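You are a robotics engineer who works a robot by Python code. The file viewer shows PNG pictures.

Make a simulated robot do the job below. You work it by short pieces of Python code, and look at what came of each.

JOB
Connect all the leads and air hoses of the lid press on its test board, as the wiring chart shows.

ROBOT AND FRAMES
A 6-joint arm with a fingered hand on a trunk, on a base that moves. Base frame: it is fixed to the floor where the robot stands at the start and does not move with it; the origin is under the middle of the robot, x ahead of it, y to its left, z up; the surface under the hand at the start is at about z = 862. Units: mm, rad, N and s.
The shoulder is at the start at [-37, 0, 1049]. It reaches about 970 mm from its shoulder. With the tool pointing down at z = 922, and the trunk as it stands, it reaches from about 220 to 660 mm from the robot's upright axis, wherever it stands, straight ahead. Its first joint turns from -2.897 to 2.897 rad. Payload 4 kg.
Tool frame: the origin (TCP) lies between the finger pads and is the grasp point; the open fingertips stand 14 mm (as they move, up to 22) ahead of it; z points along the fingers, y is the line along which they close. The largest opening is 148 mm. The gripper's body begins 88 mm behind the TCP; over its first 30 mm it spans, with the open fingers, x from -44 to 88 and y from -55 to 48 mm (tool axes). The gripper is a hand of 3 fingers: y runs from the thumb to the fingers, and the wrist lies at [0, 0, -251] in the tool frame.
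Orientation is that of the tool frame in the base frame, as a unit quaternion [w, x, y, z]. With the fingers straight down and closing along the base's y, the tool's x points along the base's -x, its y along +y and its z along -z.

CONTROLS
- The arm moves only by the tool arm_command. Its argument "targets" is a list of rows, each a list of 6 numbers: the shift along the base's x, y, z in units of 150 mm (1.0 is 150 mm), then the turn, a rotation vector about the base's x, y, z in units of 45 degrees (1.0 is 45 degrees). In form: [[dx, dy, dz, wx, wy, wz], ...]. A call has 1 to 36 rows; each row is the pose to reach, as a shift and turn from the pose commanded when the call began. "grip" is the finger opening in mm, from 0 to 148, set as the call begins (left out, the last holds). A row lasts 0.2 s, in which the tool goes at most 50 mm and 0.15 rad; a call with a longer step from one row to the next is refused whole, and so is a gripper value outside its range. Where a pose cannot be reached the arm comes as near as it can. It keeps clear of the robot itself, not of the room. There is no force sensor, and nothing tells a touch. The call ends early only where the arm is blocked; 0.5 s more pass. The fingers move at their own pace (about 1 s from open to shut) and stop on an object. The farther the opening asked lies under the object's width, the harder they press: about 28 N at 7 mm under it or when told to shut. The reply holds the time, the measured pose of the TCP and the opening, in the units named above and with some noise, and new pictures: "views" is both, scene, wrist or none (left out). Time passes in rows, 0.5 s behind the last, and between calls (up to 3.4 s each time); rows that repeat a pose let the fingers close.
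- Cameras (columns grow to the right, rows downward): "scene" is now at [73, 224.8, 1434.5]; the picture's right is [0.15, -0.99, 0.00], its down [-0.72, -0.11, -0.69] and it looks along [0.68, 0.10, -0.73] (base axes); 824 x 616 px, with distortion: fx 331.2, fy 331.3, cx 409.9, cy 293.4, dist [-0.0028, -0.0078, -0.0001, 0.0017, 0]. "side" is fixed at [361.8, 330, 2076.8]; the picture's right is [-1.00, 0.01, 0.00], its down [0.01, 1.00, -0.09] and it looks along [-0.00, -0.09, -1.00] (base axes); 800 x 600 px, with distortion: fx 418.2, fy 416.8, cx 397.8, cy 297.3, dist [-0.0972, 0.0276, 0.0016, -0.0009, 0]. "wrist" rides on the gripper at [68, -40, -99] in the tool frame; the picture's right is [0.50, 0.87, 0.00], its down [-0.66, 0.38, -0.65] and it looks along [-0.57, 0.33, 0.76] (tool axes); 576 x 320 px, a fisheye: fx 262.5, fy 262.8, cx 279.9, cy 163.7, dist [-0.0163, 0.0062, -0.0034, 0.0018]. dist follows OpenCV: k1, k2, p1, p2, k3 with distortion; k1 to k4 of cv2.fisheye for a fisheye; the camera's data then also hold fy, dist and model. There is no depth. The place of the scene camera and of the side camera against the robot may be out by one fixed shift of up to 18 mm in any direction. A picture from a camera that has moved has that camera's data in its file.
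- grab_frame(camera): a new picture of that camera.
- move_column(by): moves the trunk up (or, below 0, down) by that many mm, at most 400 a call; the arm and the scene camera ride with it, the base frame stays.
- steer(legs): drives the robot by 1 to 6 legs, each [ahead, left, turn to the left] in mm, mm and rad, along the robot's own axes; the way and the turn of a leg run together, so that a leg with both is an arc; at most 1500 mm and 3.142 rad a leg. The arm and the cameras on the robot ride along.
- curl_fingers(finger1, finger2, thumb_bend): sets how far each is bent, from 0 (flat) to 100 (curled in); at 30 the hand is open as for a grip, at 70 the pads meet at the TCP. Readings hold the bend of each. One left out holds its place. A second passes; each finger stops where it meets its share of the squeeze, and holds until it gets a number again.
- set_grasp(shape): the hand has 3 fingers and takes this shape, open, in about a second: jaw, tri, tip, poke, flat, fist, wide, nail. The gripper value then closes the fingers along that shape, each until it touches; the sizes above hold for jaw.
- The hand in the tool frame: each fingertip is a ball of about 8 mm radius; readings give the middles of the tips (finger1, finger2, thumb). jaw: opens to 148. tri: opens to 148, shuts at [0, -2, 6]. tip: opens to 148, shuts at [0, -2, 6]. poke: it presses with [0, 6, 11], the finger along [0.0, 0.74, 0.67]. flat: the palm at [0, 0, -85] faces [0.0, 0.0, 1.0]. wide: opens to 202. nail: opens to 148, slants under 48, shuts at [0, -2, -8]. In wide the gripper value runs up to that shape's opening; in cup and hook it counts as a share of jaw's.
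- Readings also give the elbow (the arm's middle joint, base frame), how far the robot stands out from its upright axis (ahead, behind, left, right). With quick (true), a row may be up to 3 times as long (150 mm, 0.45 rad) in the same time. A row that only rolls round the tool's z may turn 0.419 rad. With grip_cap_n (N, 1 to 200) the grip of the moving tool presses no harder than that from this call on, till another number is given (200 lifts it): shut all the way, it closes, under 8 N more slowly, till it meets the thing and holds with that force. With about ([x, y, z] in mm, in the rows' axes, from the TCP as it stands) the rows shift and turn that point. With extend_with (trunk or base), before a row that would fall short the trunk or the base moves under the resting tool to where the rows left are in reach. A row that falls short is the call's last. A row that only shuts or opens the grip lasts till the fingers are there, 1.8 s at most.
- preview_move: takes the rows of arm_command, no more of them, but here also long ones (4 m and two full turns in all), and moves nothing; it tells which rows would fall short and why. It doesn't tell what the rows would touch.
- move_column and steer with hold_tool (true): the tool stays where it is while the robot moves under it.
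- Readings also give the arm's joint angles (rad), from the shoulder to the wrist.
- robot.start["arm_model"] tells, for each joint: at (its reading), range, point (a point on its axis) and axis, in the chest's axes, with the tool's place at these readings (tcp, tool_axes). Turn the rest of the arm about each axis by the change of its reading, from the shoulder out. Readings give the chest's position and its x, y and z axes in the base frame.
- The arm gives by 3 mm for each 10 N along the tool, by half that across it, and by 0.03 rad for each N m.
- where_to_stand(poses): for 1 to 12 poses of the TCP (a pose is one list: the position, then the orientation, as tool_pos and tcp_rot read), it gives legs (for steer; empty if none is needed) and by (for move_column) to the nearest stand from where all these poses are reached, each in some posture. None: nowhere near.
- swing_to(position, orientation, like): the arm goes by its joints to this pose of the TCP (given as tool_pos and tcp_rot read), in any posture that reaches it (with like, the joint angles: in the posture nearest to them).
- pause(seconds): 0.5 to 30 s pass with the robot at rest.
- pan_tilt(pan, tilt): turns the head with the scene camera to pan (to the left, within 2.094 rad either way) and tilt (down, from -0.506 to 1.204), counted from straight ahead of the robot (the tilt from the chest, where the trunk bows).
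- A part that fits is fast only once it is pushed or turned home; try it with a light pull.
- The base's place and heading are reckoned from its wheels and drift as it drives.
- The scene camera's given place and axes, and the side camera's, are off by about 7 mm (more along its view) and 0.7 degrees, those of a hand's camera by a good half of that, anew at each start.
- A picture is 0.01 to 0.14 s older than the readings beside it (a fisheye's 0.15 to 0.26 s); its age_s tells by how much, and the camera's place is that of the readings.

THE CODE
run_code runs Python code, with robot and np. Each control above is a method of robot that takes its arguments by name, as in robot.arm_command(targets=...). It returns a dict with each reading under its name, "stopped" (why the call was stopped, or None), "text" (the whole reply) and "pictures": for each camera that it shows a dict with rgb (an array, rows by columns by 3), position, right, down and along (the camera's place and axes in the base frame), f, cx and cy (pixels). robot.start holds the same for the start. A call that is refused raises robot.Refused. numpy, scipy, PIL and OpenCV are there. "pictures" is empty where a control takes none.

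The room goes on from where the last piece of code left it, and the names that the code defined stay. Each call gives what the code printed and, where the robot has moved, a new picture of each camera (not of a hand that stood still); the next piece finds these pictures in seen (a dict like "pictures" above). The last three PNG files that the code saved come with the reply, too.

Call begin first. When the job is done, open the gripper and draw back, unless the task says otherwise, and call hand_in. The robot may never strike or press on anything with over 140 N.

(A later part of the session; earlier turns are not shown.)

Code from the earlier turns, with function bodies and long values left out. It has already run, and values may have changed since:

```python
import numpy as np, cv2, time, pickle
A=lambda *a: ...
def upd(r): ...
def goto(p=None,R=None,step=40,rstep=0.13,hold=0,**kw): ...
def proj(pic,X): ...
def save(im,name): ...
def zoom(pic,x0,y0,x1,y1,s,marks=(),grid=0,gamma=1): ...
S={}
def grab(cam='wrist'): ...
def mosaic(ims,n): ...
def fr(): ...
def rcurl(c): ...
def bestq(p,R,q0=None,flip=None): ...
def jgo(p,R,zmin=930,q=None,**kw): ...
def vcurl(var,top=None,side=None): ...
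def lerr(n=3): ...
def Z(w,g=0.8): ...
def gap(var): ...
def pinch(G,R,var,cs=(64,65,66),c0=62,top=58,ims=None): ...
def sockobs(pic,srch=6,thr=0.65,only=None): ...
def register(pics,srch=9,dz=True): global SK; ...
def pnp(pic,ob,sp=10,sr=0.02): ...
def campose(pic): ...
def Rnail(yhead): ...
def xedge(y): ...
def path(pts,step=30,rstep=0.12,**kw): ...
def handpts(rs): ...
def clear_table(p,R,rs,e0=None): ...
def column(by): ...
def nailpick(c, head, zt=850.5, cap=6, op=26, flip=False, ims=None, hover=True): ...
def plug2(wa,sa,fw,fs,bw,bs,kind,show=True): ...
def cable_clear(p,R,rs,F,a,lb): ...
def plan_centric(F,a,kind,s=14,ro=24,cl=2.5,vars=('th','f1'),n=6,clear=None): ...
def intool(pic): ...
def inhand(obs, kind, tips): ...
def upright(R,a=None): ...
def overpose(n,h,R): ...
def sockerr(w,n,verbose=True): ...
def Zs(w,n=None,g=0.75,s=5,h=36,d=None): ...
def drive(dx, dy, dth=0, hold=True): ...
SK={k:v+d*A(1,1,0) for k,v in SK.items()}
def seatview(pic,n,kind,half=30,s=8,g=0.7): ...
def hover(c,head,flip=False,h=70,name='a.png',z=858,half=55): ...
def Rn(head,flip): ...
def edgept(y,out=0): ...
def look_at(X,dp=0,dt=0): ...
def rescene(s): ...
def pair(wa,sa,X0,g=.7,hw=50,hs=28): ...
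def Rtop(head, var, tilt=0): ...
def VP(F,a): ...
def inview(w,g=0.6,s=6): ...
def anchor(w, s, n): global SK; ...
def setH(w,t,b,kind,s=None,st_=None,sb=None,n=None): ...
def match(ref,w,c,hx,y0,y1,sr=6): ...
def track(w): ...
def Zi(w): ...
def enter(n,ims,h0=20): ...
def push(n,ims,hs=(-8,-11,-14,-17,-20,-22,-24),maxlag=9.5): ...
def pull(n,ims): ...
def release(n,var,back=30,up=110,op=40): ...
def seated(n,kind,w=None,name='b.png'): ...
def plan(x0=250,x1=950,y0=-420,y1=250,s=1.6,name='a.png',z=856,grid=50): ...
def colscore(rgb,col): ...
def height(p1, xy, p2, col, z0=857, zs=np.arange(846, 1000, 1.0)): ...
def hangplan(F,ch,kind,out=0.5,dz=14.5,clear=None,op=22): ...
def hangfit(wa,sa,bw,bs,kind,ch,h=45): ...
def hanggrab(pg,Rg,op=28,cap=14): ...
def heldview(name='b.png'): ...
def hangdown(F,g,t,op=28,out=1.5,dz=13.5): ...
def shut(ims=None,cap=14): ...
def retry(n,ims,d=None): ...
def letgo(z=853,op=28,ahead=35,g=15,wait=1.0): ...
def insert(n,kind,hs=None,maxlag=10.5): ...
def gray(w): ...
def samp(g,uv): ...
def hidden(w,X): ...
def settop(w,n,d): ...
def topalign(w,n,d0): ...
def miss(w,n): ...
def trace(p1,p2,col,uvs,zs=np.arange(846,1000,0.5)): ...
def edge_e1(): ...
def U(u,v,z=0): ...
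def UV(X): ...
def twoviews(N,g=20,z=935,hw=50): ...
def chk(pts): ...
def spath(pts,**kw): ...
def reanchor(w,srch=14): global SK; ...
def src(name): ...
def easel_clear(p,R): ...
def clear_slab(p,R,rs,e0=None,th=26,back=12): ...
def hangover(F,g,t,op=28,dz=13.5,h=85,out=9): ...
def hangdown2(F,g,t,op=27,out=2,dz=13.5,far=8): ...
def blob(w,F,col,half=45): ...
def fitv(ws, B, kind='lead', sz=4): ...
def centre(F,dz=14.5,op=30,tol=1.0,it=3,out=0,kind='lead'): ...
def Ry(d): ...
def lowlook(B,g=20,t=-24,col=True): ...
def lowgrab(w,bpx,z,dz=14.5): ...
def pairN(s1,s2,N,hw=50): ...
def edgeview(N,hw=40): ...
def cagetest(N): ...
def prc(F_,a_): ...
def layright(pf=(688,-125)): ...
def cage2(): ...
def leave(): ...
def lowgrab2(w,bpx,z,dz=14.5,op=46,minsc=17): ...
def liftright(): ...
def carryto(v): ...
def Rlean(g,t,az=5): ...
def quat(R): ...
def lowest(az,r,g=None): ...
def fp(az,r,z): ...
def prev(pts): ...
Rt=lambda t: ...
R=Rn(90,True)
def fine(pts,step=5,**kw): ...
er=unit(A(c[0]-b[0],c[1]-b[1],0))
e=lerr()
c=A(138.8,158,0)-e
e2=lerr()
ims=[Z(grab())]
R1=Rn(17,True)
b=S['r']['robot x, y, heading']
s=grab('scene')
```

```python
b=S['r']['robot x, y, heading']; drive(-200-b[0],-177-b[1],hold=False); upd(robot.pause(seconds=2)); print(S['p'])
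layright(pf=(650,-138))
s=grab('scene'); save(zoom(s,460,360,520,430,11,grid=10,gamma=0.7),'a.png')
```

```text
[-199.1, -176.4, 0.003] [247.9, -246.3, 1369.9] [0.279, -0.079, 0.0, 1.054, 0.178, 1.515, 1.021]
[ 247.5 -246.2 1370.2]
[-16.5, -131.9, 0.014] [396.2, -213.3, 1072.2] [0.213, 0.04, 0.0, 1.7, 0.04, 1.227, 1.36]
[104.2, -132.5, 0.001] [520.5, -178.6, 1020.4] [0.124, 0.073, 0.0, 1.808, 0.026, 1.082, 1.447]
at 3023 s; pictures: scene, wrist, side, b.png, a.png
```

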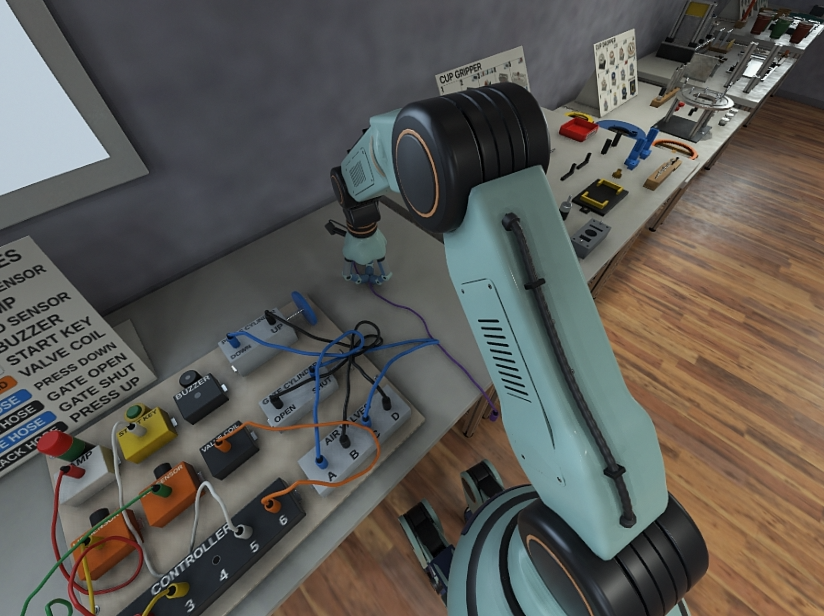

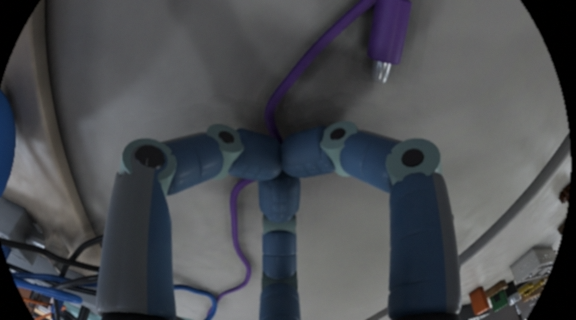

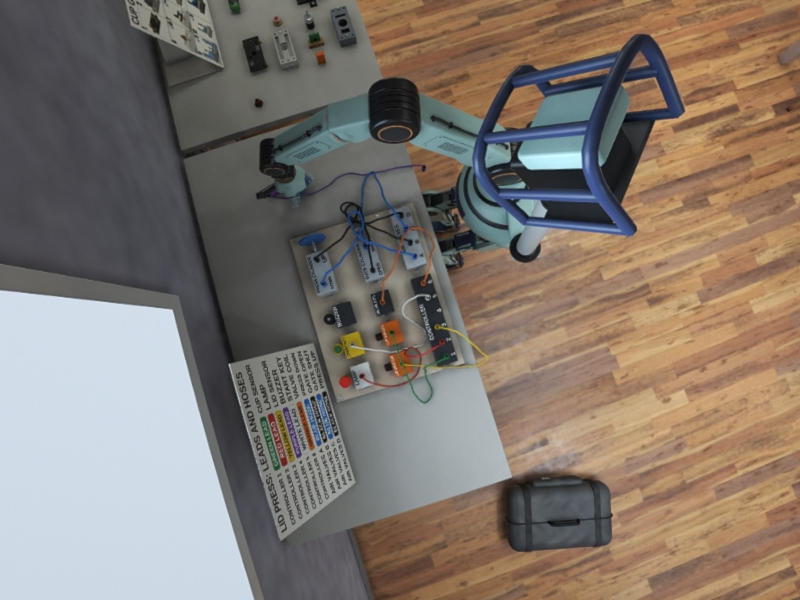

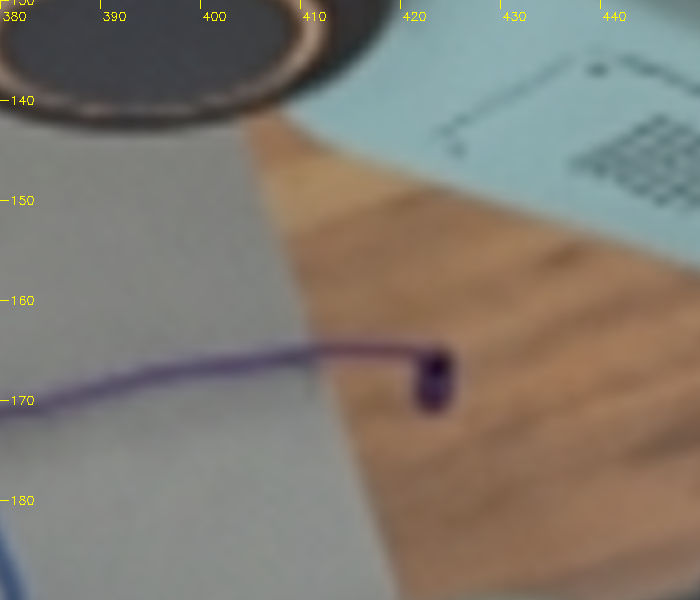

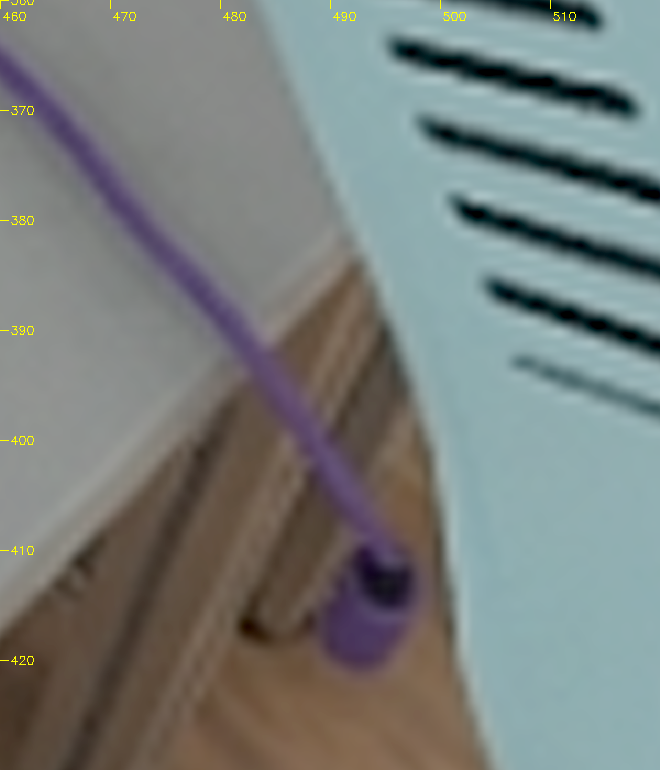

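```python
goto(S['cp']+A(2,0,0),step=4,hold=1)
cage2()
```

```text
at 3033 s; pictures: scene, wrist, side, a.png, b.png
```

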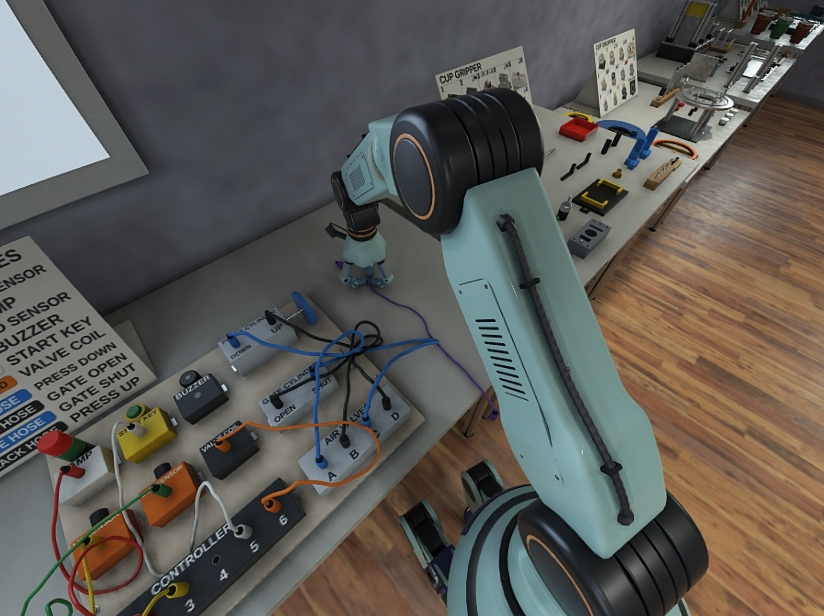

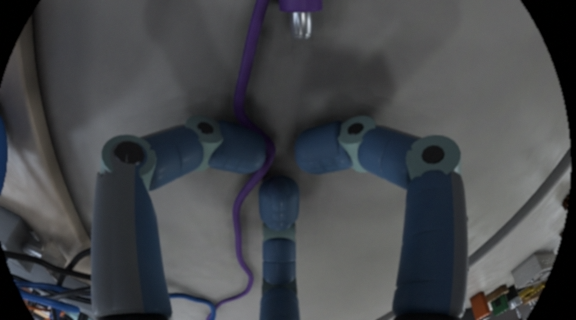

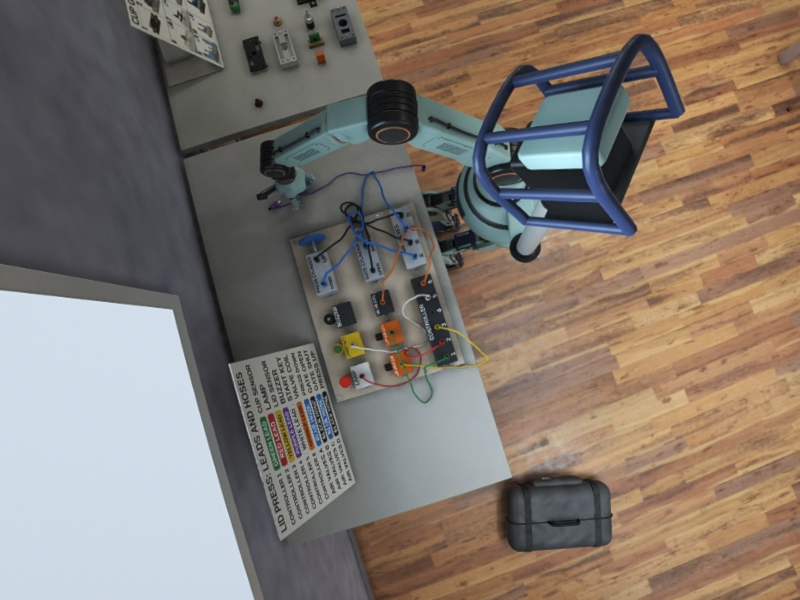

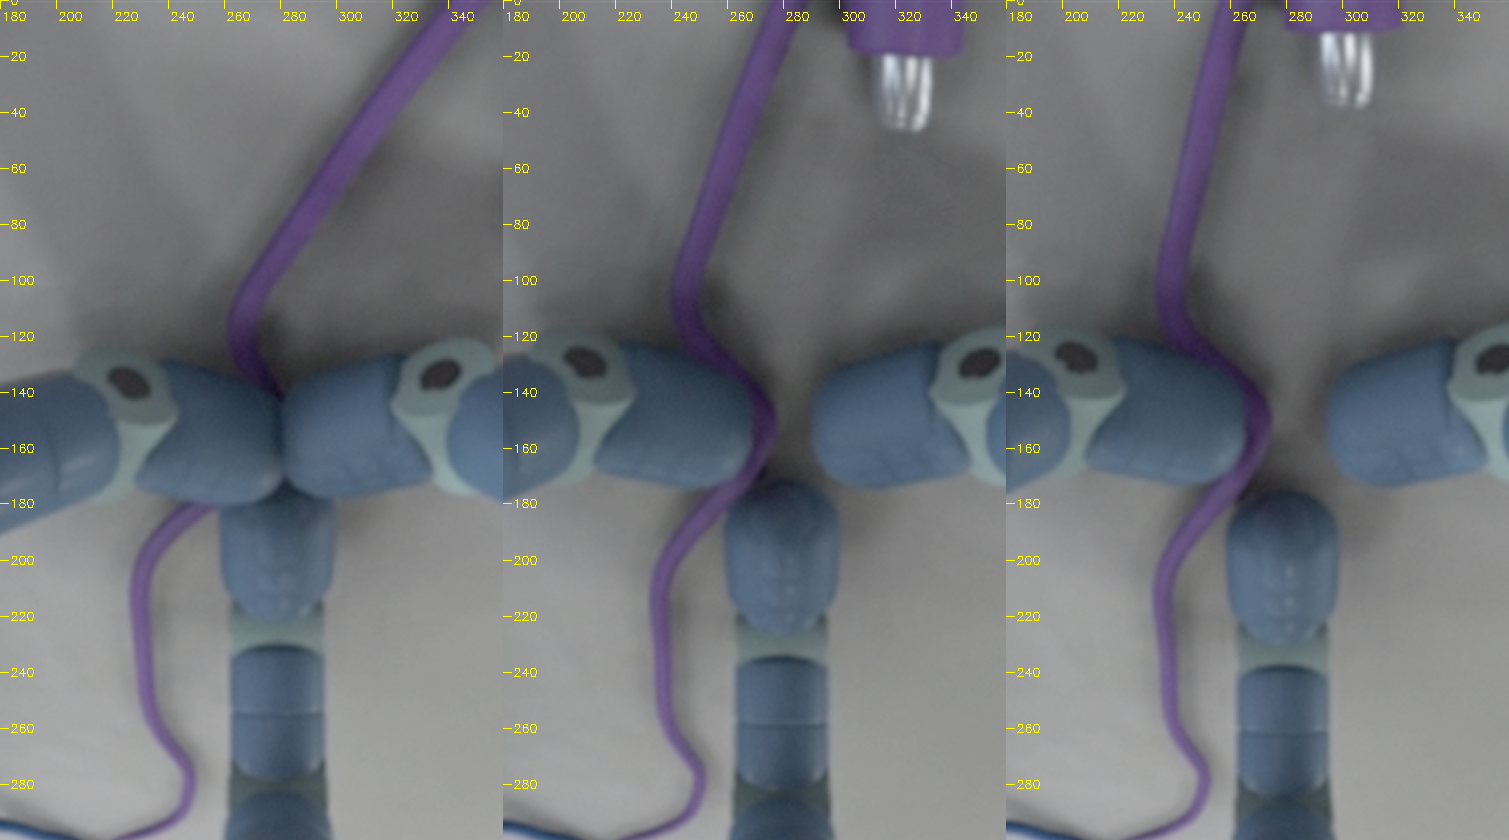

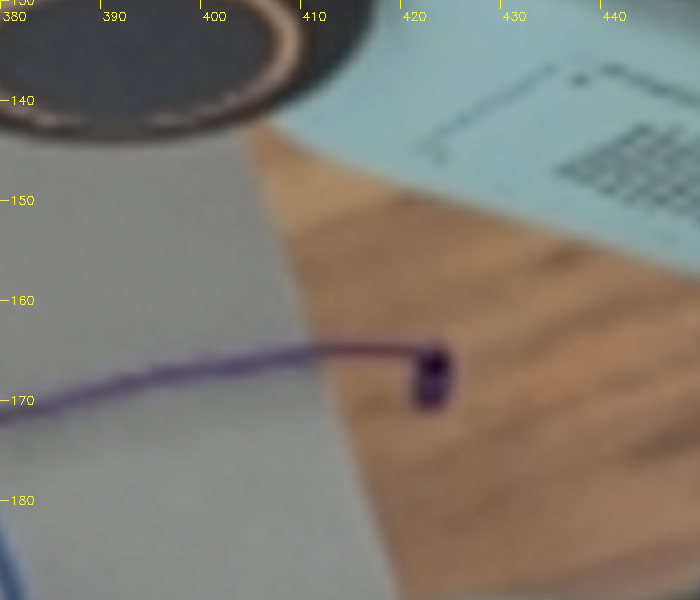

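```python
p=S['cp'].copy(); goto(grip=22,hold=3); w0=grab(); goto(p+A(-1,4,1),step=2,hold=2); w1=grab(); upd(robot.pause(seconds=3)); w2=grab()
save(np.hstack([zoom(w_,160,0,380,300,2.2,grid=20,gamma=0.6) for w_ in (w0,w1,w2)]),'a.png')
sd=grab('side'); save(zoom(sd,380,130,450,190,10,grid=10,gamma=0.8),'b.png')
```

```text
at 3038 s; pictures: scene, wrist, side, a.png, b.png
```

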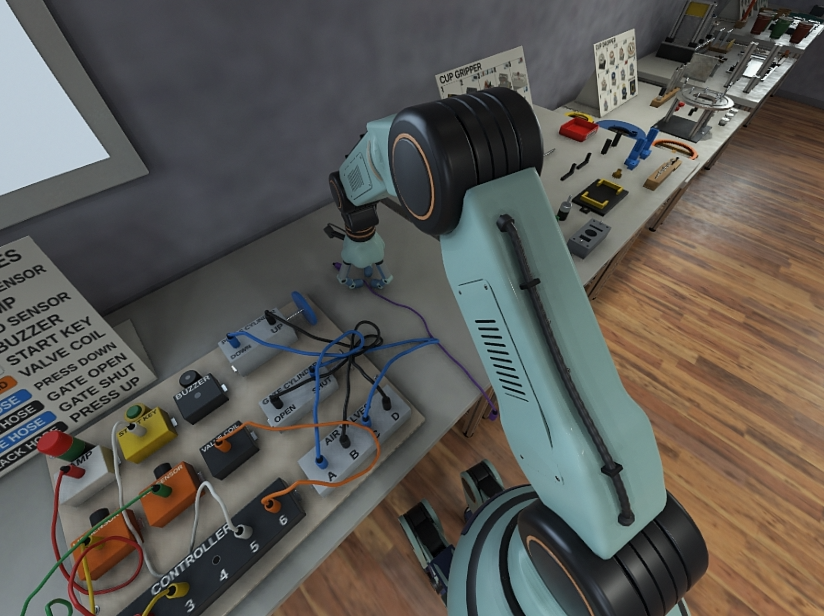

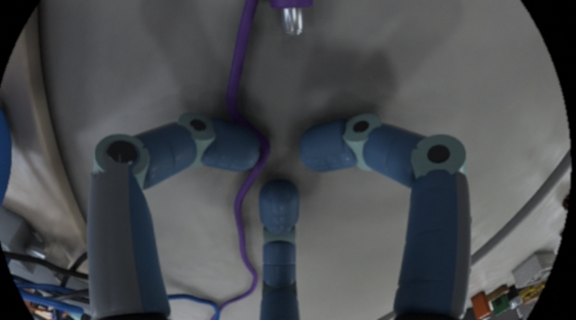

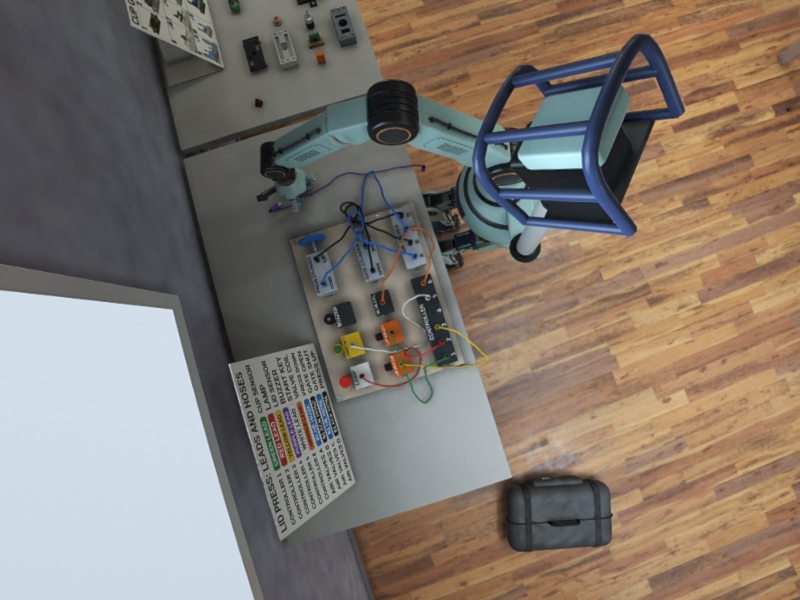

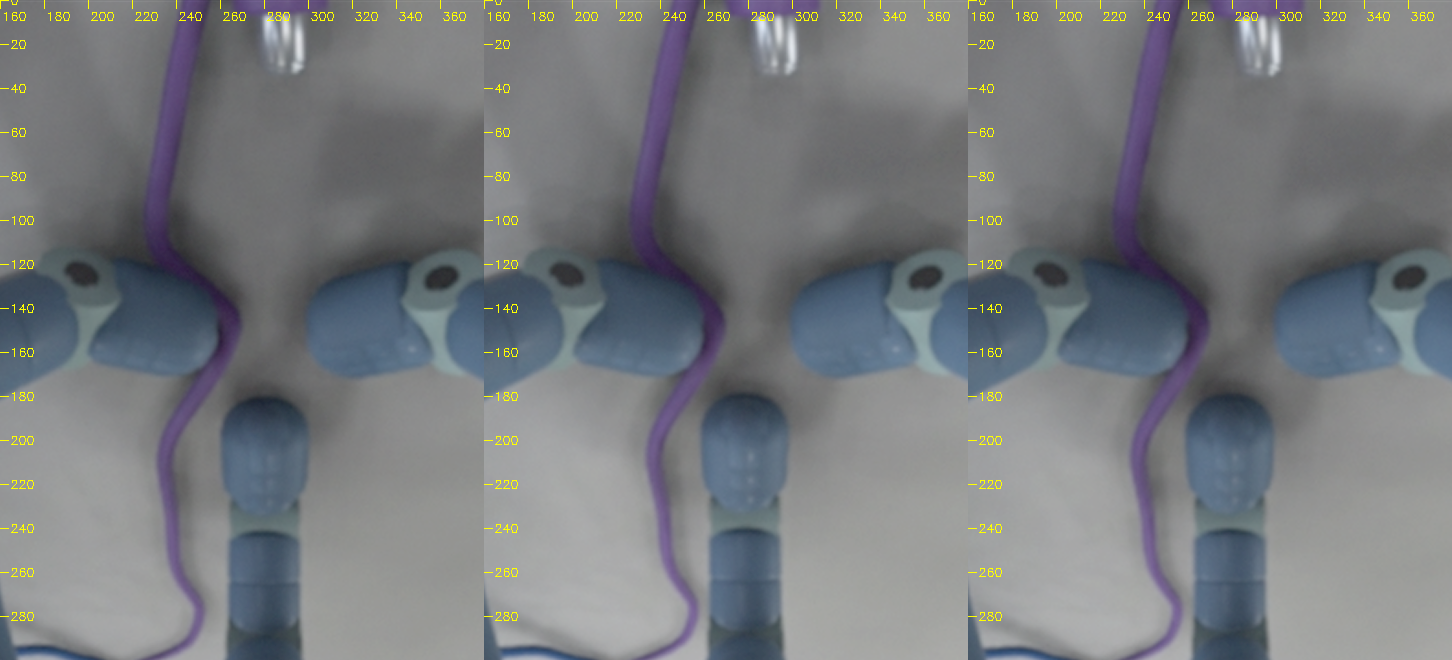

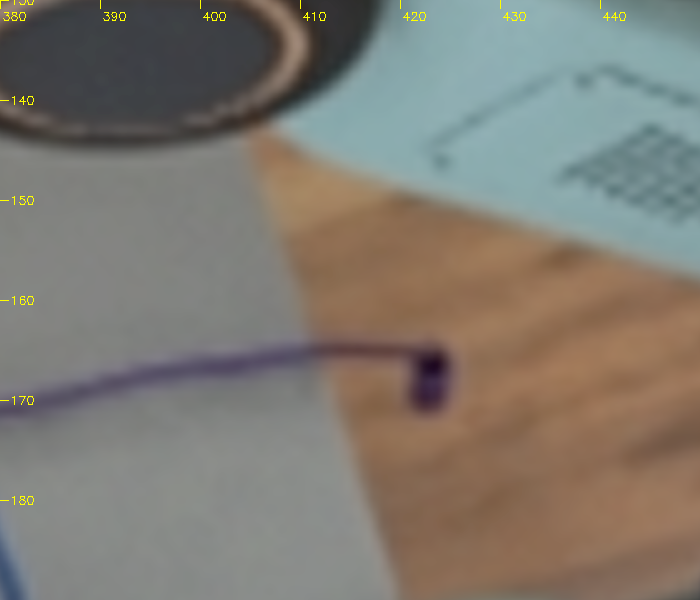

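```python
p=S['cp'].copy(); goto(p+A(0,0,5),step=2,hold=1); w0=grab(); goto(p+A(0,0,11),step=3,hold=2); w1=grab(); upd(robot.pause(seconds=3)); w2=grab()
save(np.hstack([zoom(w_,160,0,380,300,2.2,grid=20,gamma=0.6) for w_ in (w0,w1,w2)]),'a.png')
sd=grab('side'); save(zoom(sd,380,130,450,190,10,grid=10,gamma=0.8),'b.png')
```

```text
at 3044 s; pictures: scene, wrist, side, a.png, b.png
```

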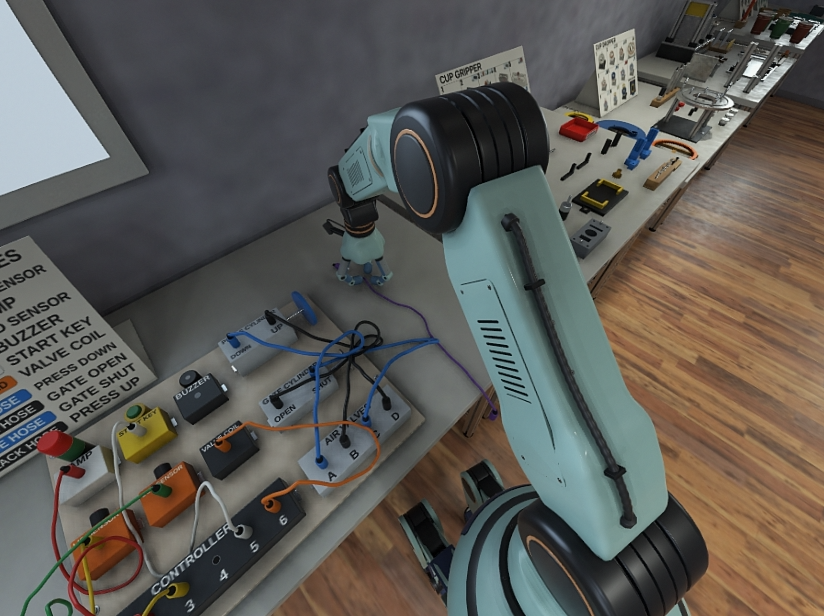

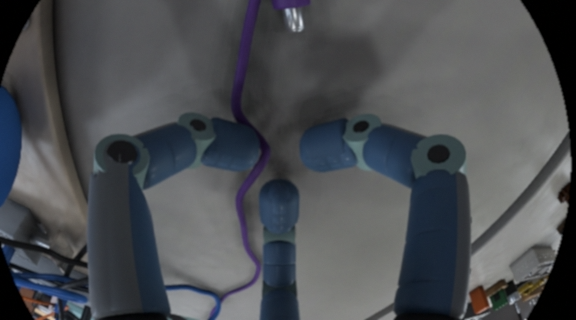

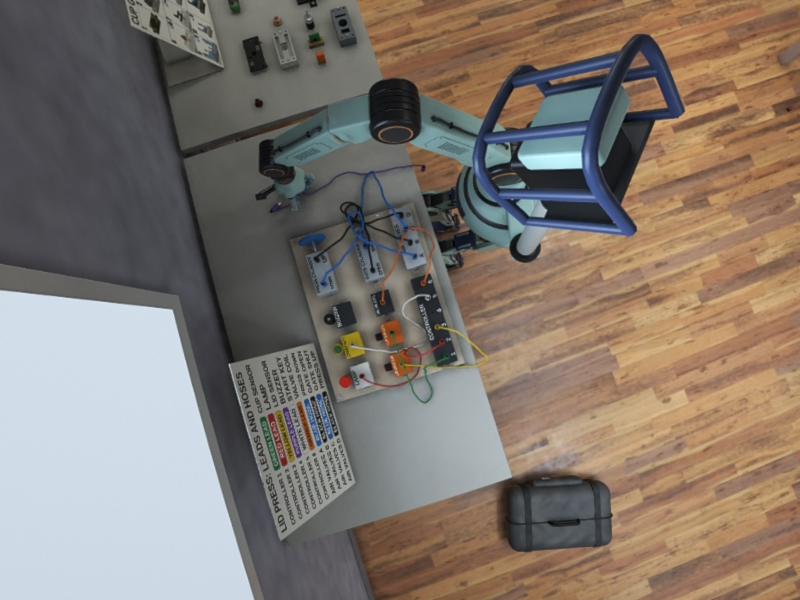

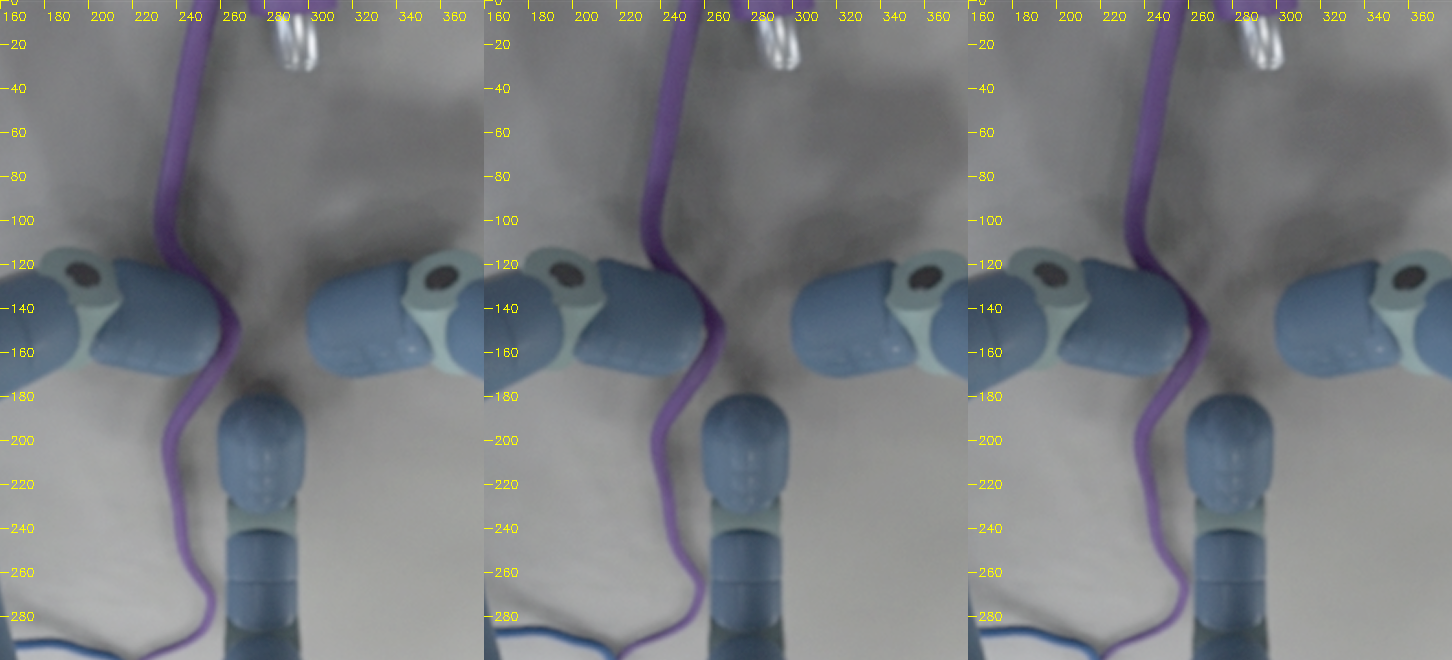

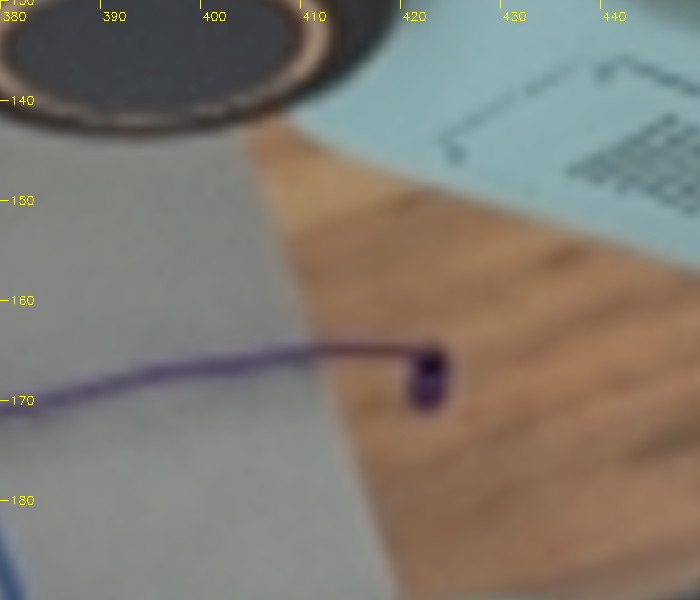

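```python
p=S['cp'].copy(); print(p); ws=[]
goto([p[0]+2,p[1]-2,863],step=2,grip=32,hold=4); ws.append(grab()); fr()
goto([p[0]+3,p[1]-4,867],step=2,grip=42,hold=4); ws.append(grab()); fr()
upd(robot.pause(seconds=2)); ws.append(grab())
save(np.hstack([zoom(w_,160,0,380,300,2.2,grid=20,gamma=0.6) for w_ in ws]),'a.png')
sd=grab('side'); save(zoom(sd,380,130,450,190,10,grid=10,gamma=0.8),'b.png')
```

```text
[ 651. -134.  862.]
r [23.85 23.   24.1 ] z [-7.9 -8.4 -7.9] bend [66.0, 66.0, 54.0] world z [869.14 869.32 869.05]
r [29.07 29.28 29.2 ] z [-8.6 -7.  -7.6] bend [63.0, 63.0, 51.0] world z [874.77 872.77 873.65]
at 3048 s; pictures: scene, wrist, side, a.png, b.png
```

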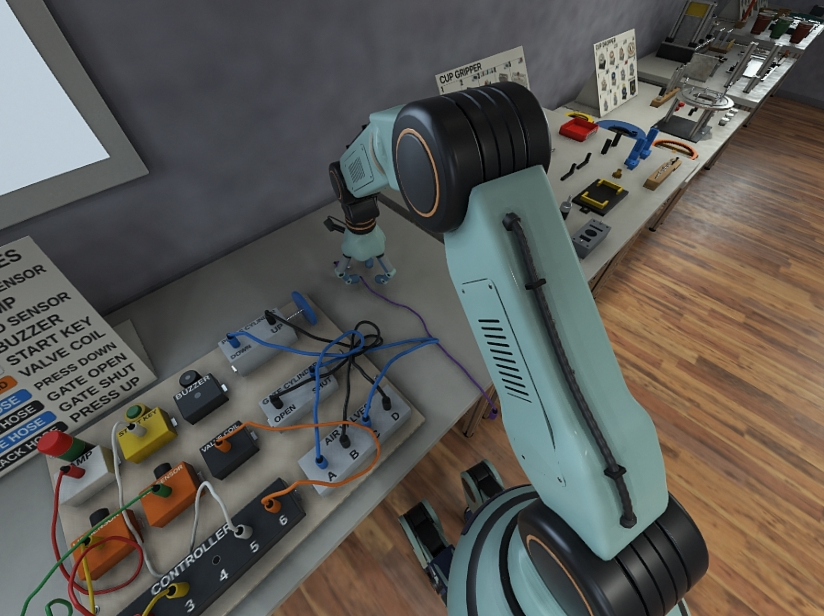

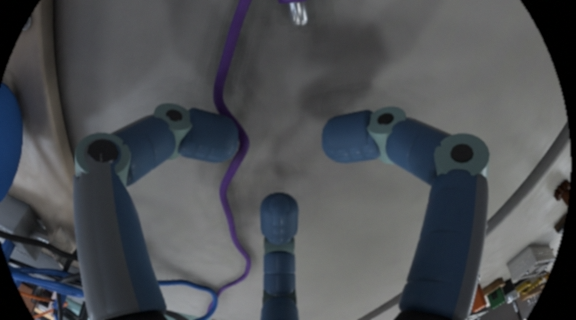

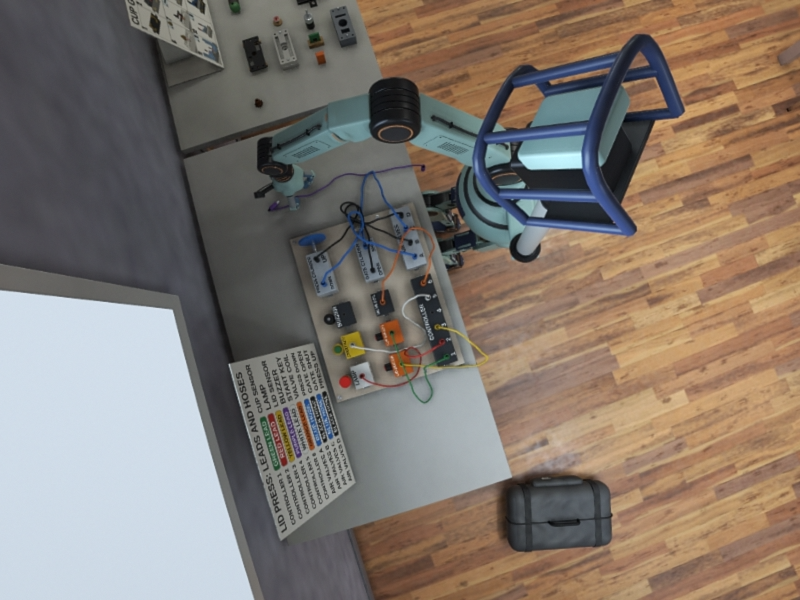

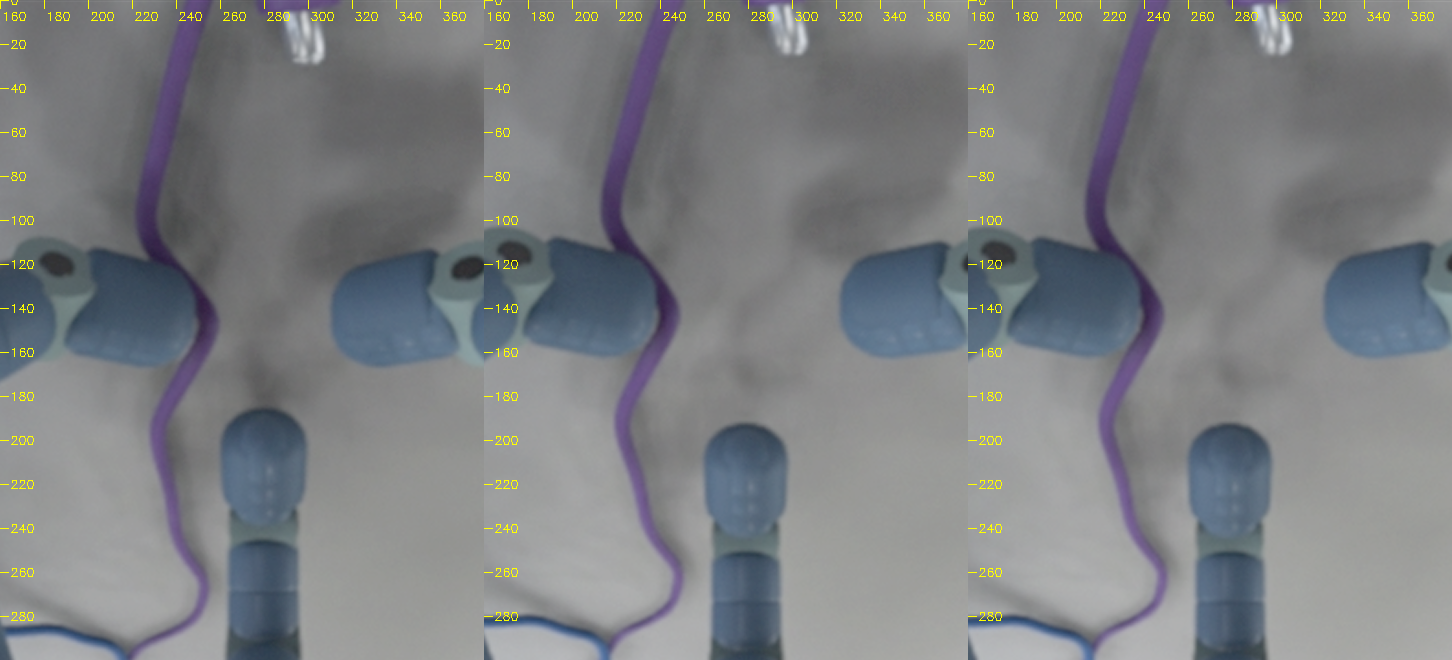

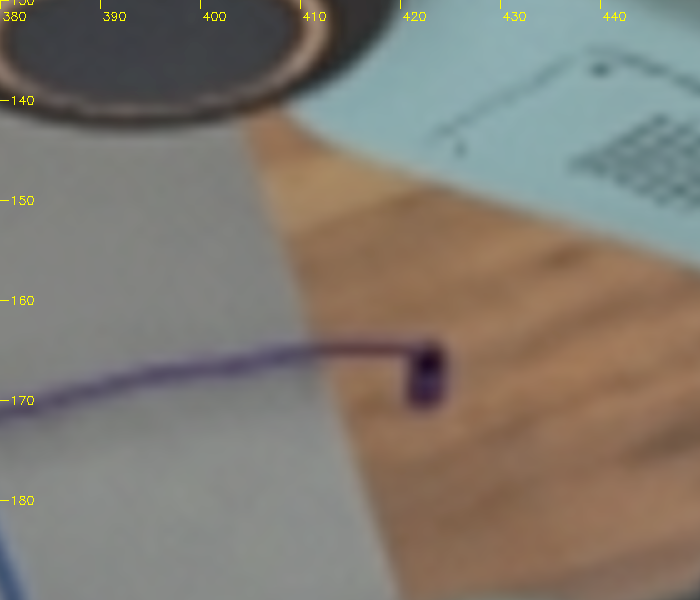

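```python
p=S['cp'].copy(); ws=[]
goto([p[0],p[1]-5,871],step=2,grip=54,hold=4); ws.append(grab()); fr()
goto([p[0],p[1]-10,874],step=2,grip=66,hold=4); ws.append(grab()); fr()
upd(robot.pause(seconds=2)); ws.append(grab())
save(np.hstack([zoom(w_,130,0,350,300,2.2,grid=20,gamma=0.6) for w_ in ws]),'a.png')
sd=grab('side'); save(zoom(sd,380,130,450,190,10,grid=10,gamma=0.8),'b.png')
```

```text
r [34.48 34.52 35.4 ] z [-4.9 -3.5 -4.3] bend [58.0, 58.0, 47.0] world z [876.31 874.43 875.57]
r [41.87 41.29 40.2 ] z [3.1 3.3 3.5] bend [53.0, 53.0, 48.0] world z [871.05 870.27 870.48]
at 3055 s; pictures: scene, wrist, side, a.png, b.png
```

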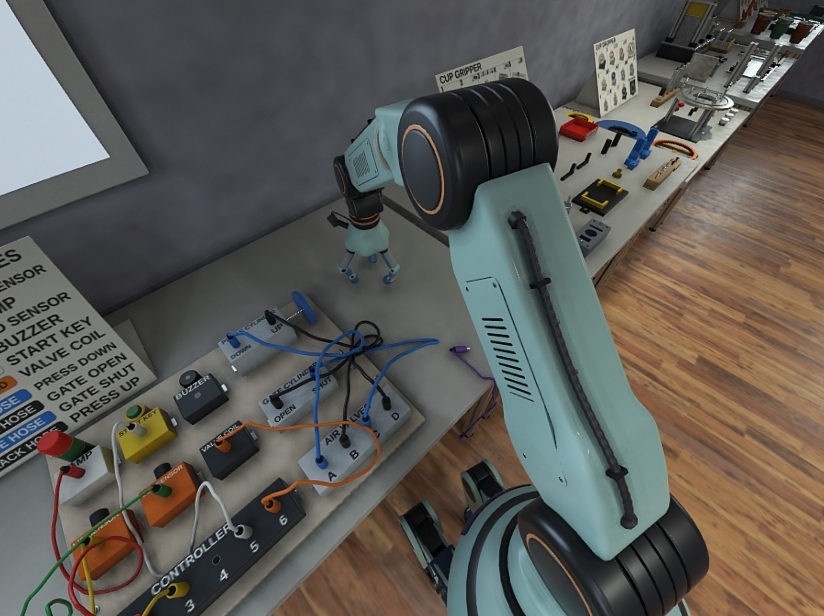

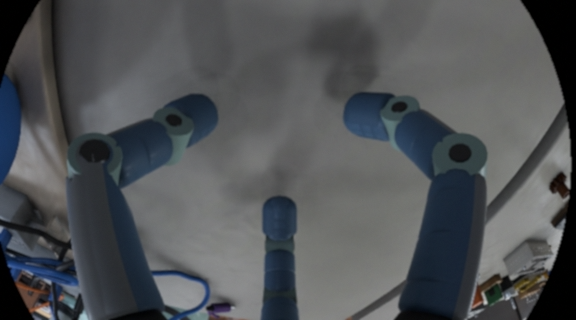

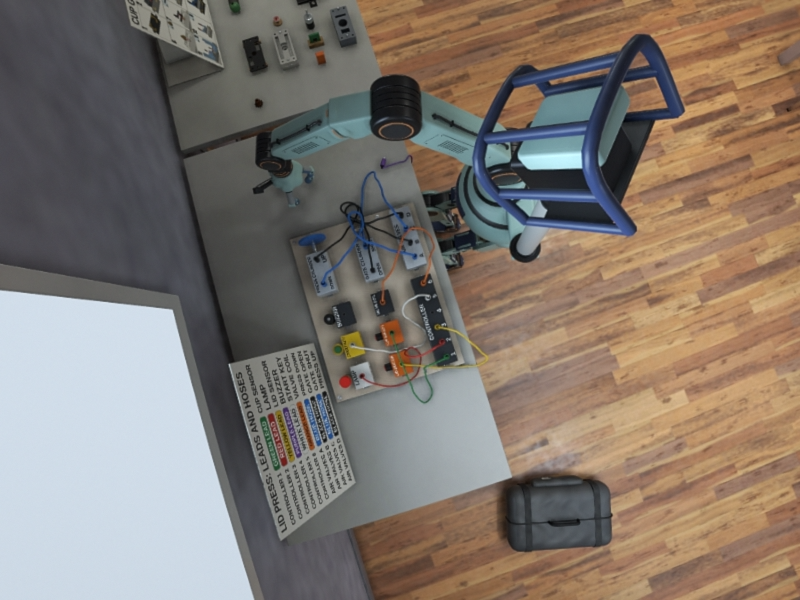

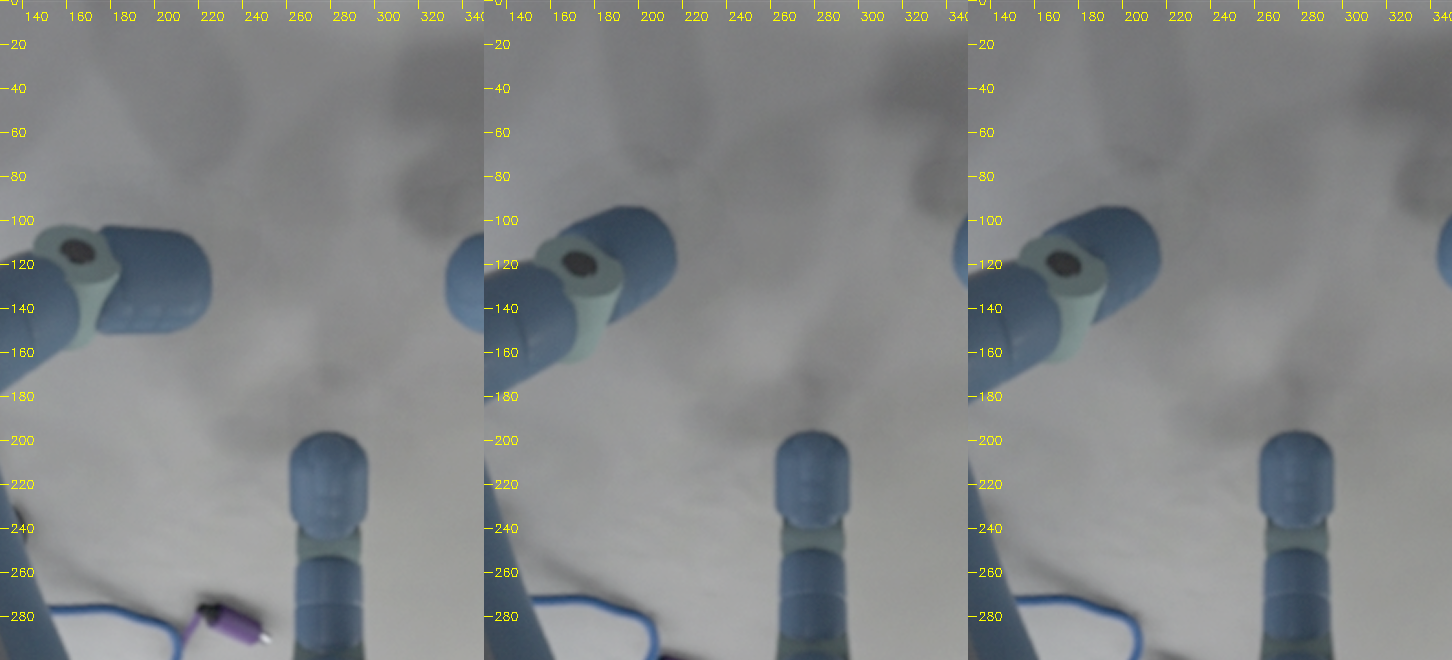

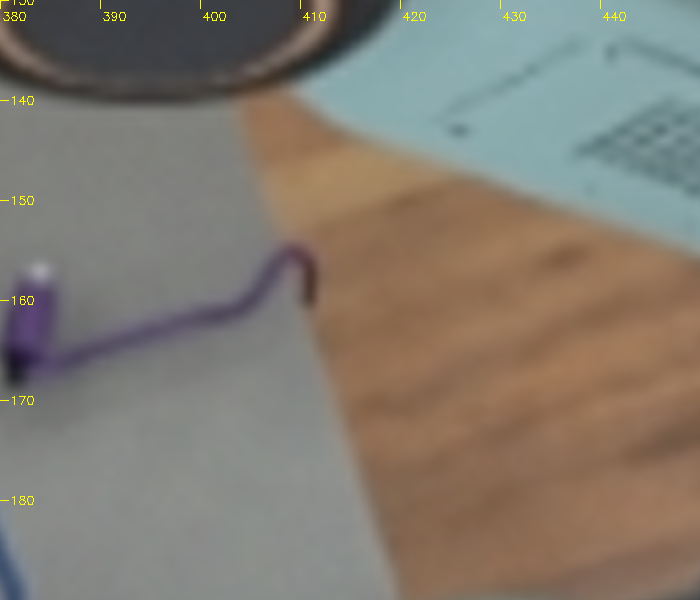

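```python
s0=grab('scene'); p=S['cp'].copy()
spath([(p+A(0,0,70),S['cR']),(A(600,-150,1060),Rn(0,True)),(A(520,-170,1090),Rtop(17,'th',-10))],step=25); upd(robot.set_grasp(shape='jaw'))
s1=grab('scene'); sd=grab('side')
save(np.hstack([zoom(s1,430,330,530,450,6,grid=10,gamma=0.7),zoom(sd,365,130,440,190,12,grid=10,gamma=0.8)]),'b.png')
drive(-420,0,hold=False); s2=grab('scene'); print(S['r']['robot x, y, heading'])
save(zoom(s2,330,240,450,380,7,grid=10,gamma=0.7),'a.png')
```

```text
[-312.9, -131.1, 0.001] [104.1, -172.1, 1089.4] [0.155, -0.082, 0.0, 1.815, 0.12, 1.077, -0.496]
[-312.9, -131.1, 0.001]
at 3069 s; pictures: scene, wrist, side, b.png, a.png
```

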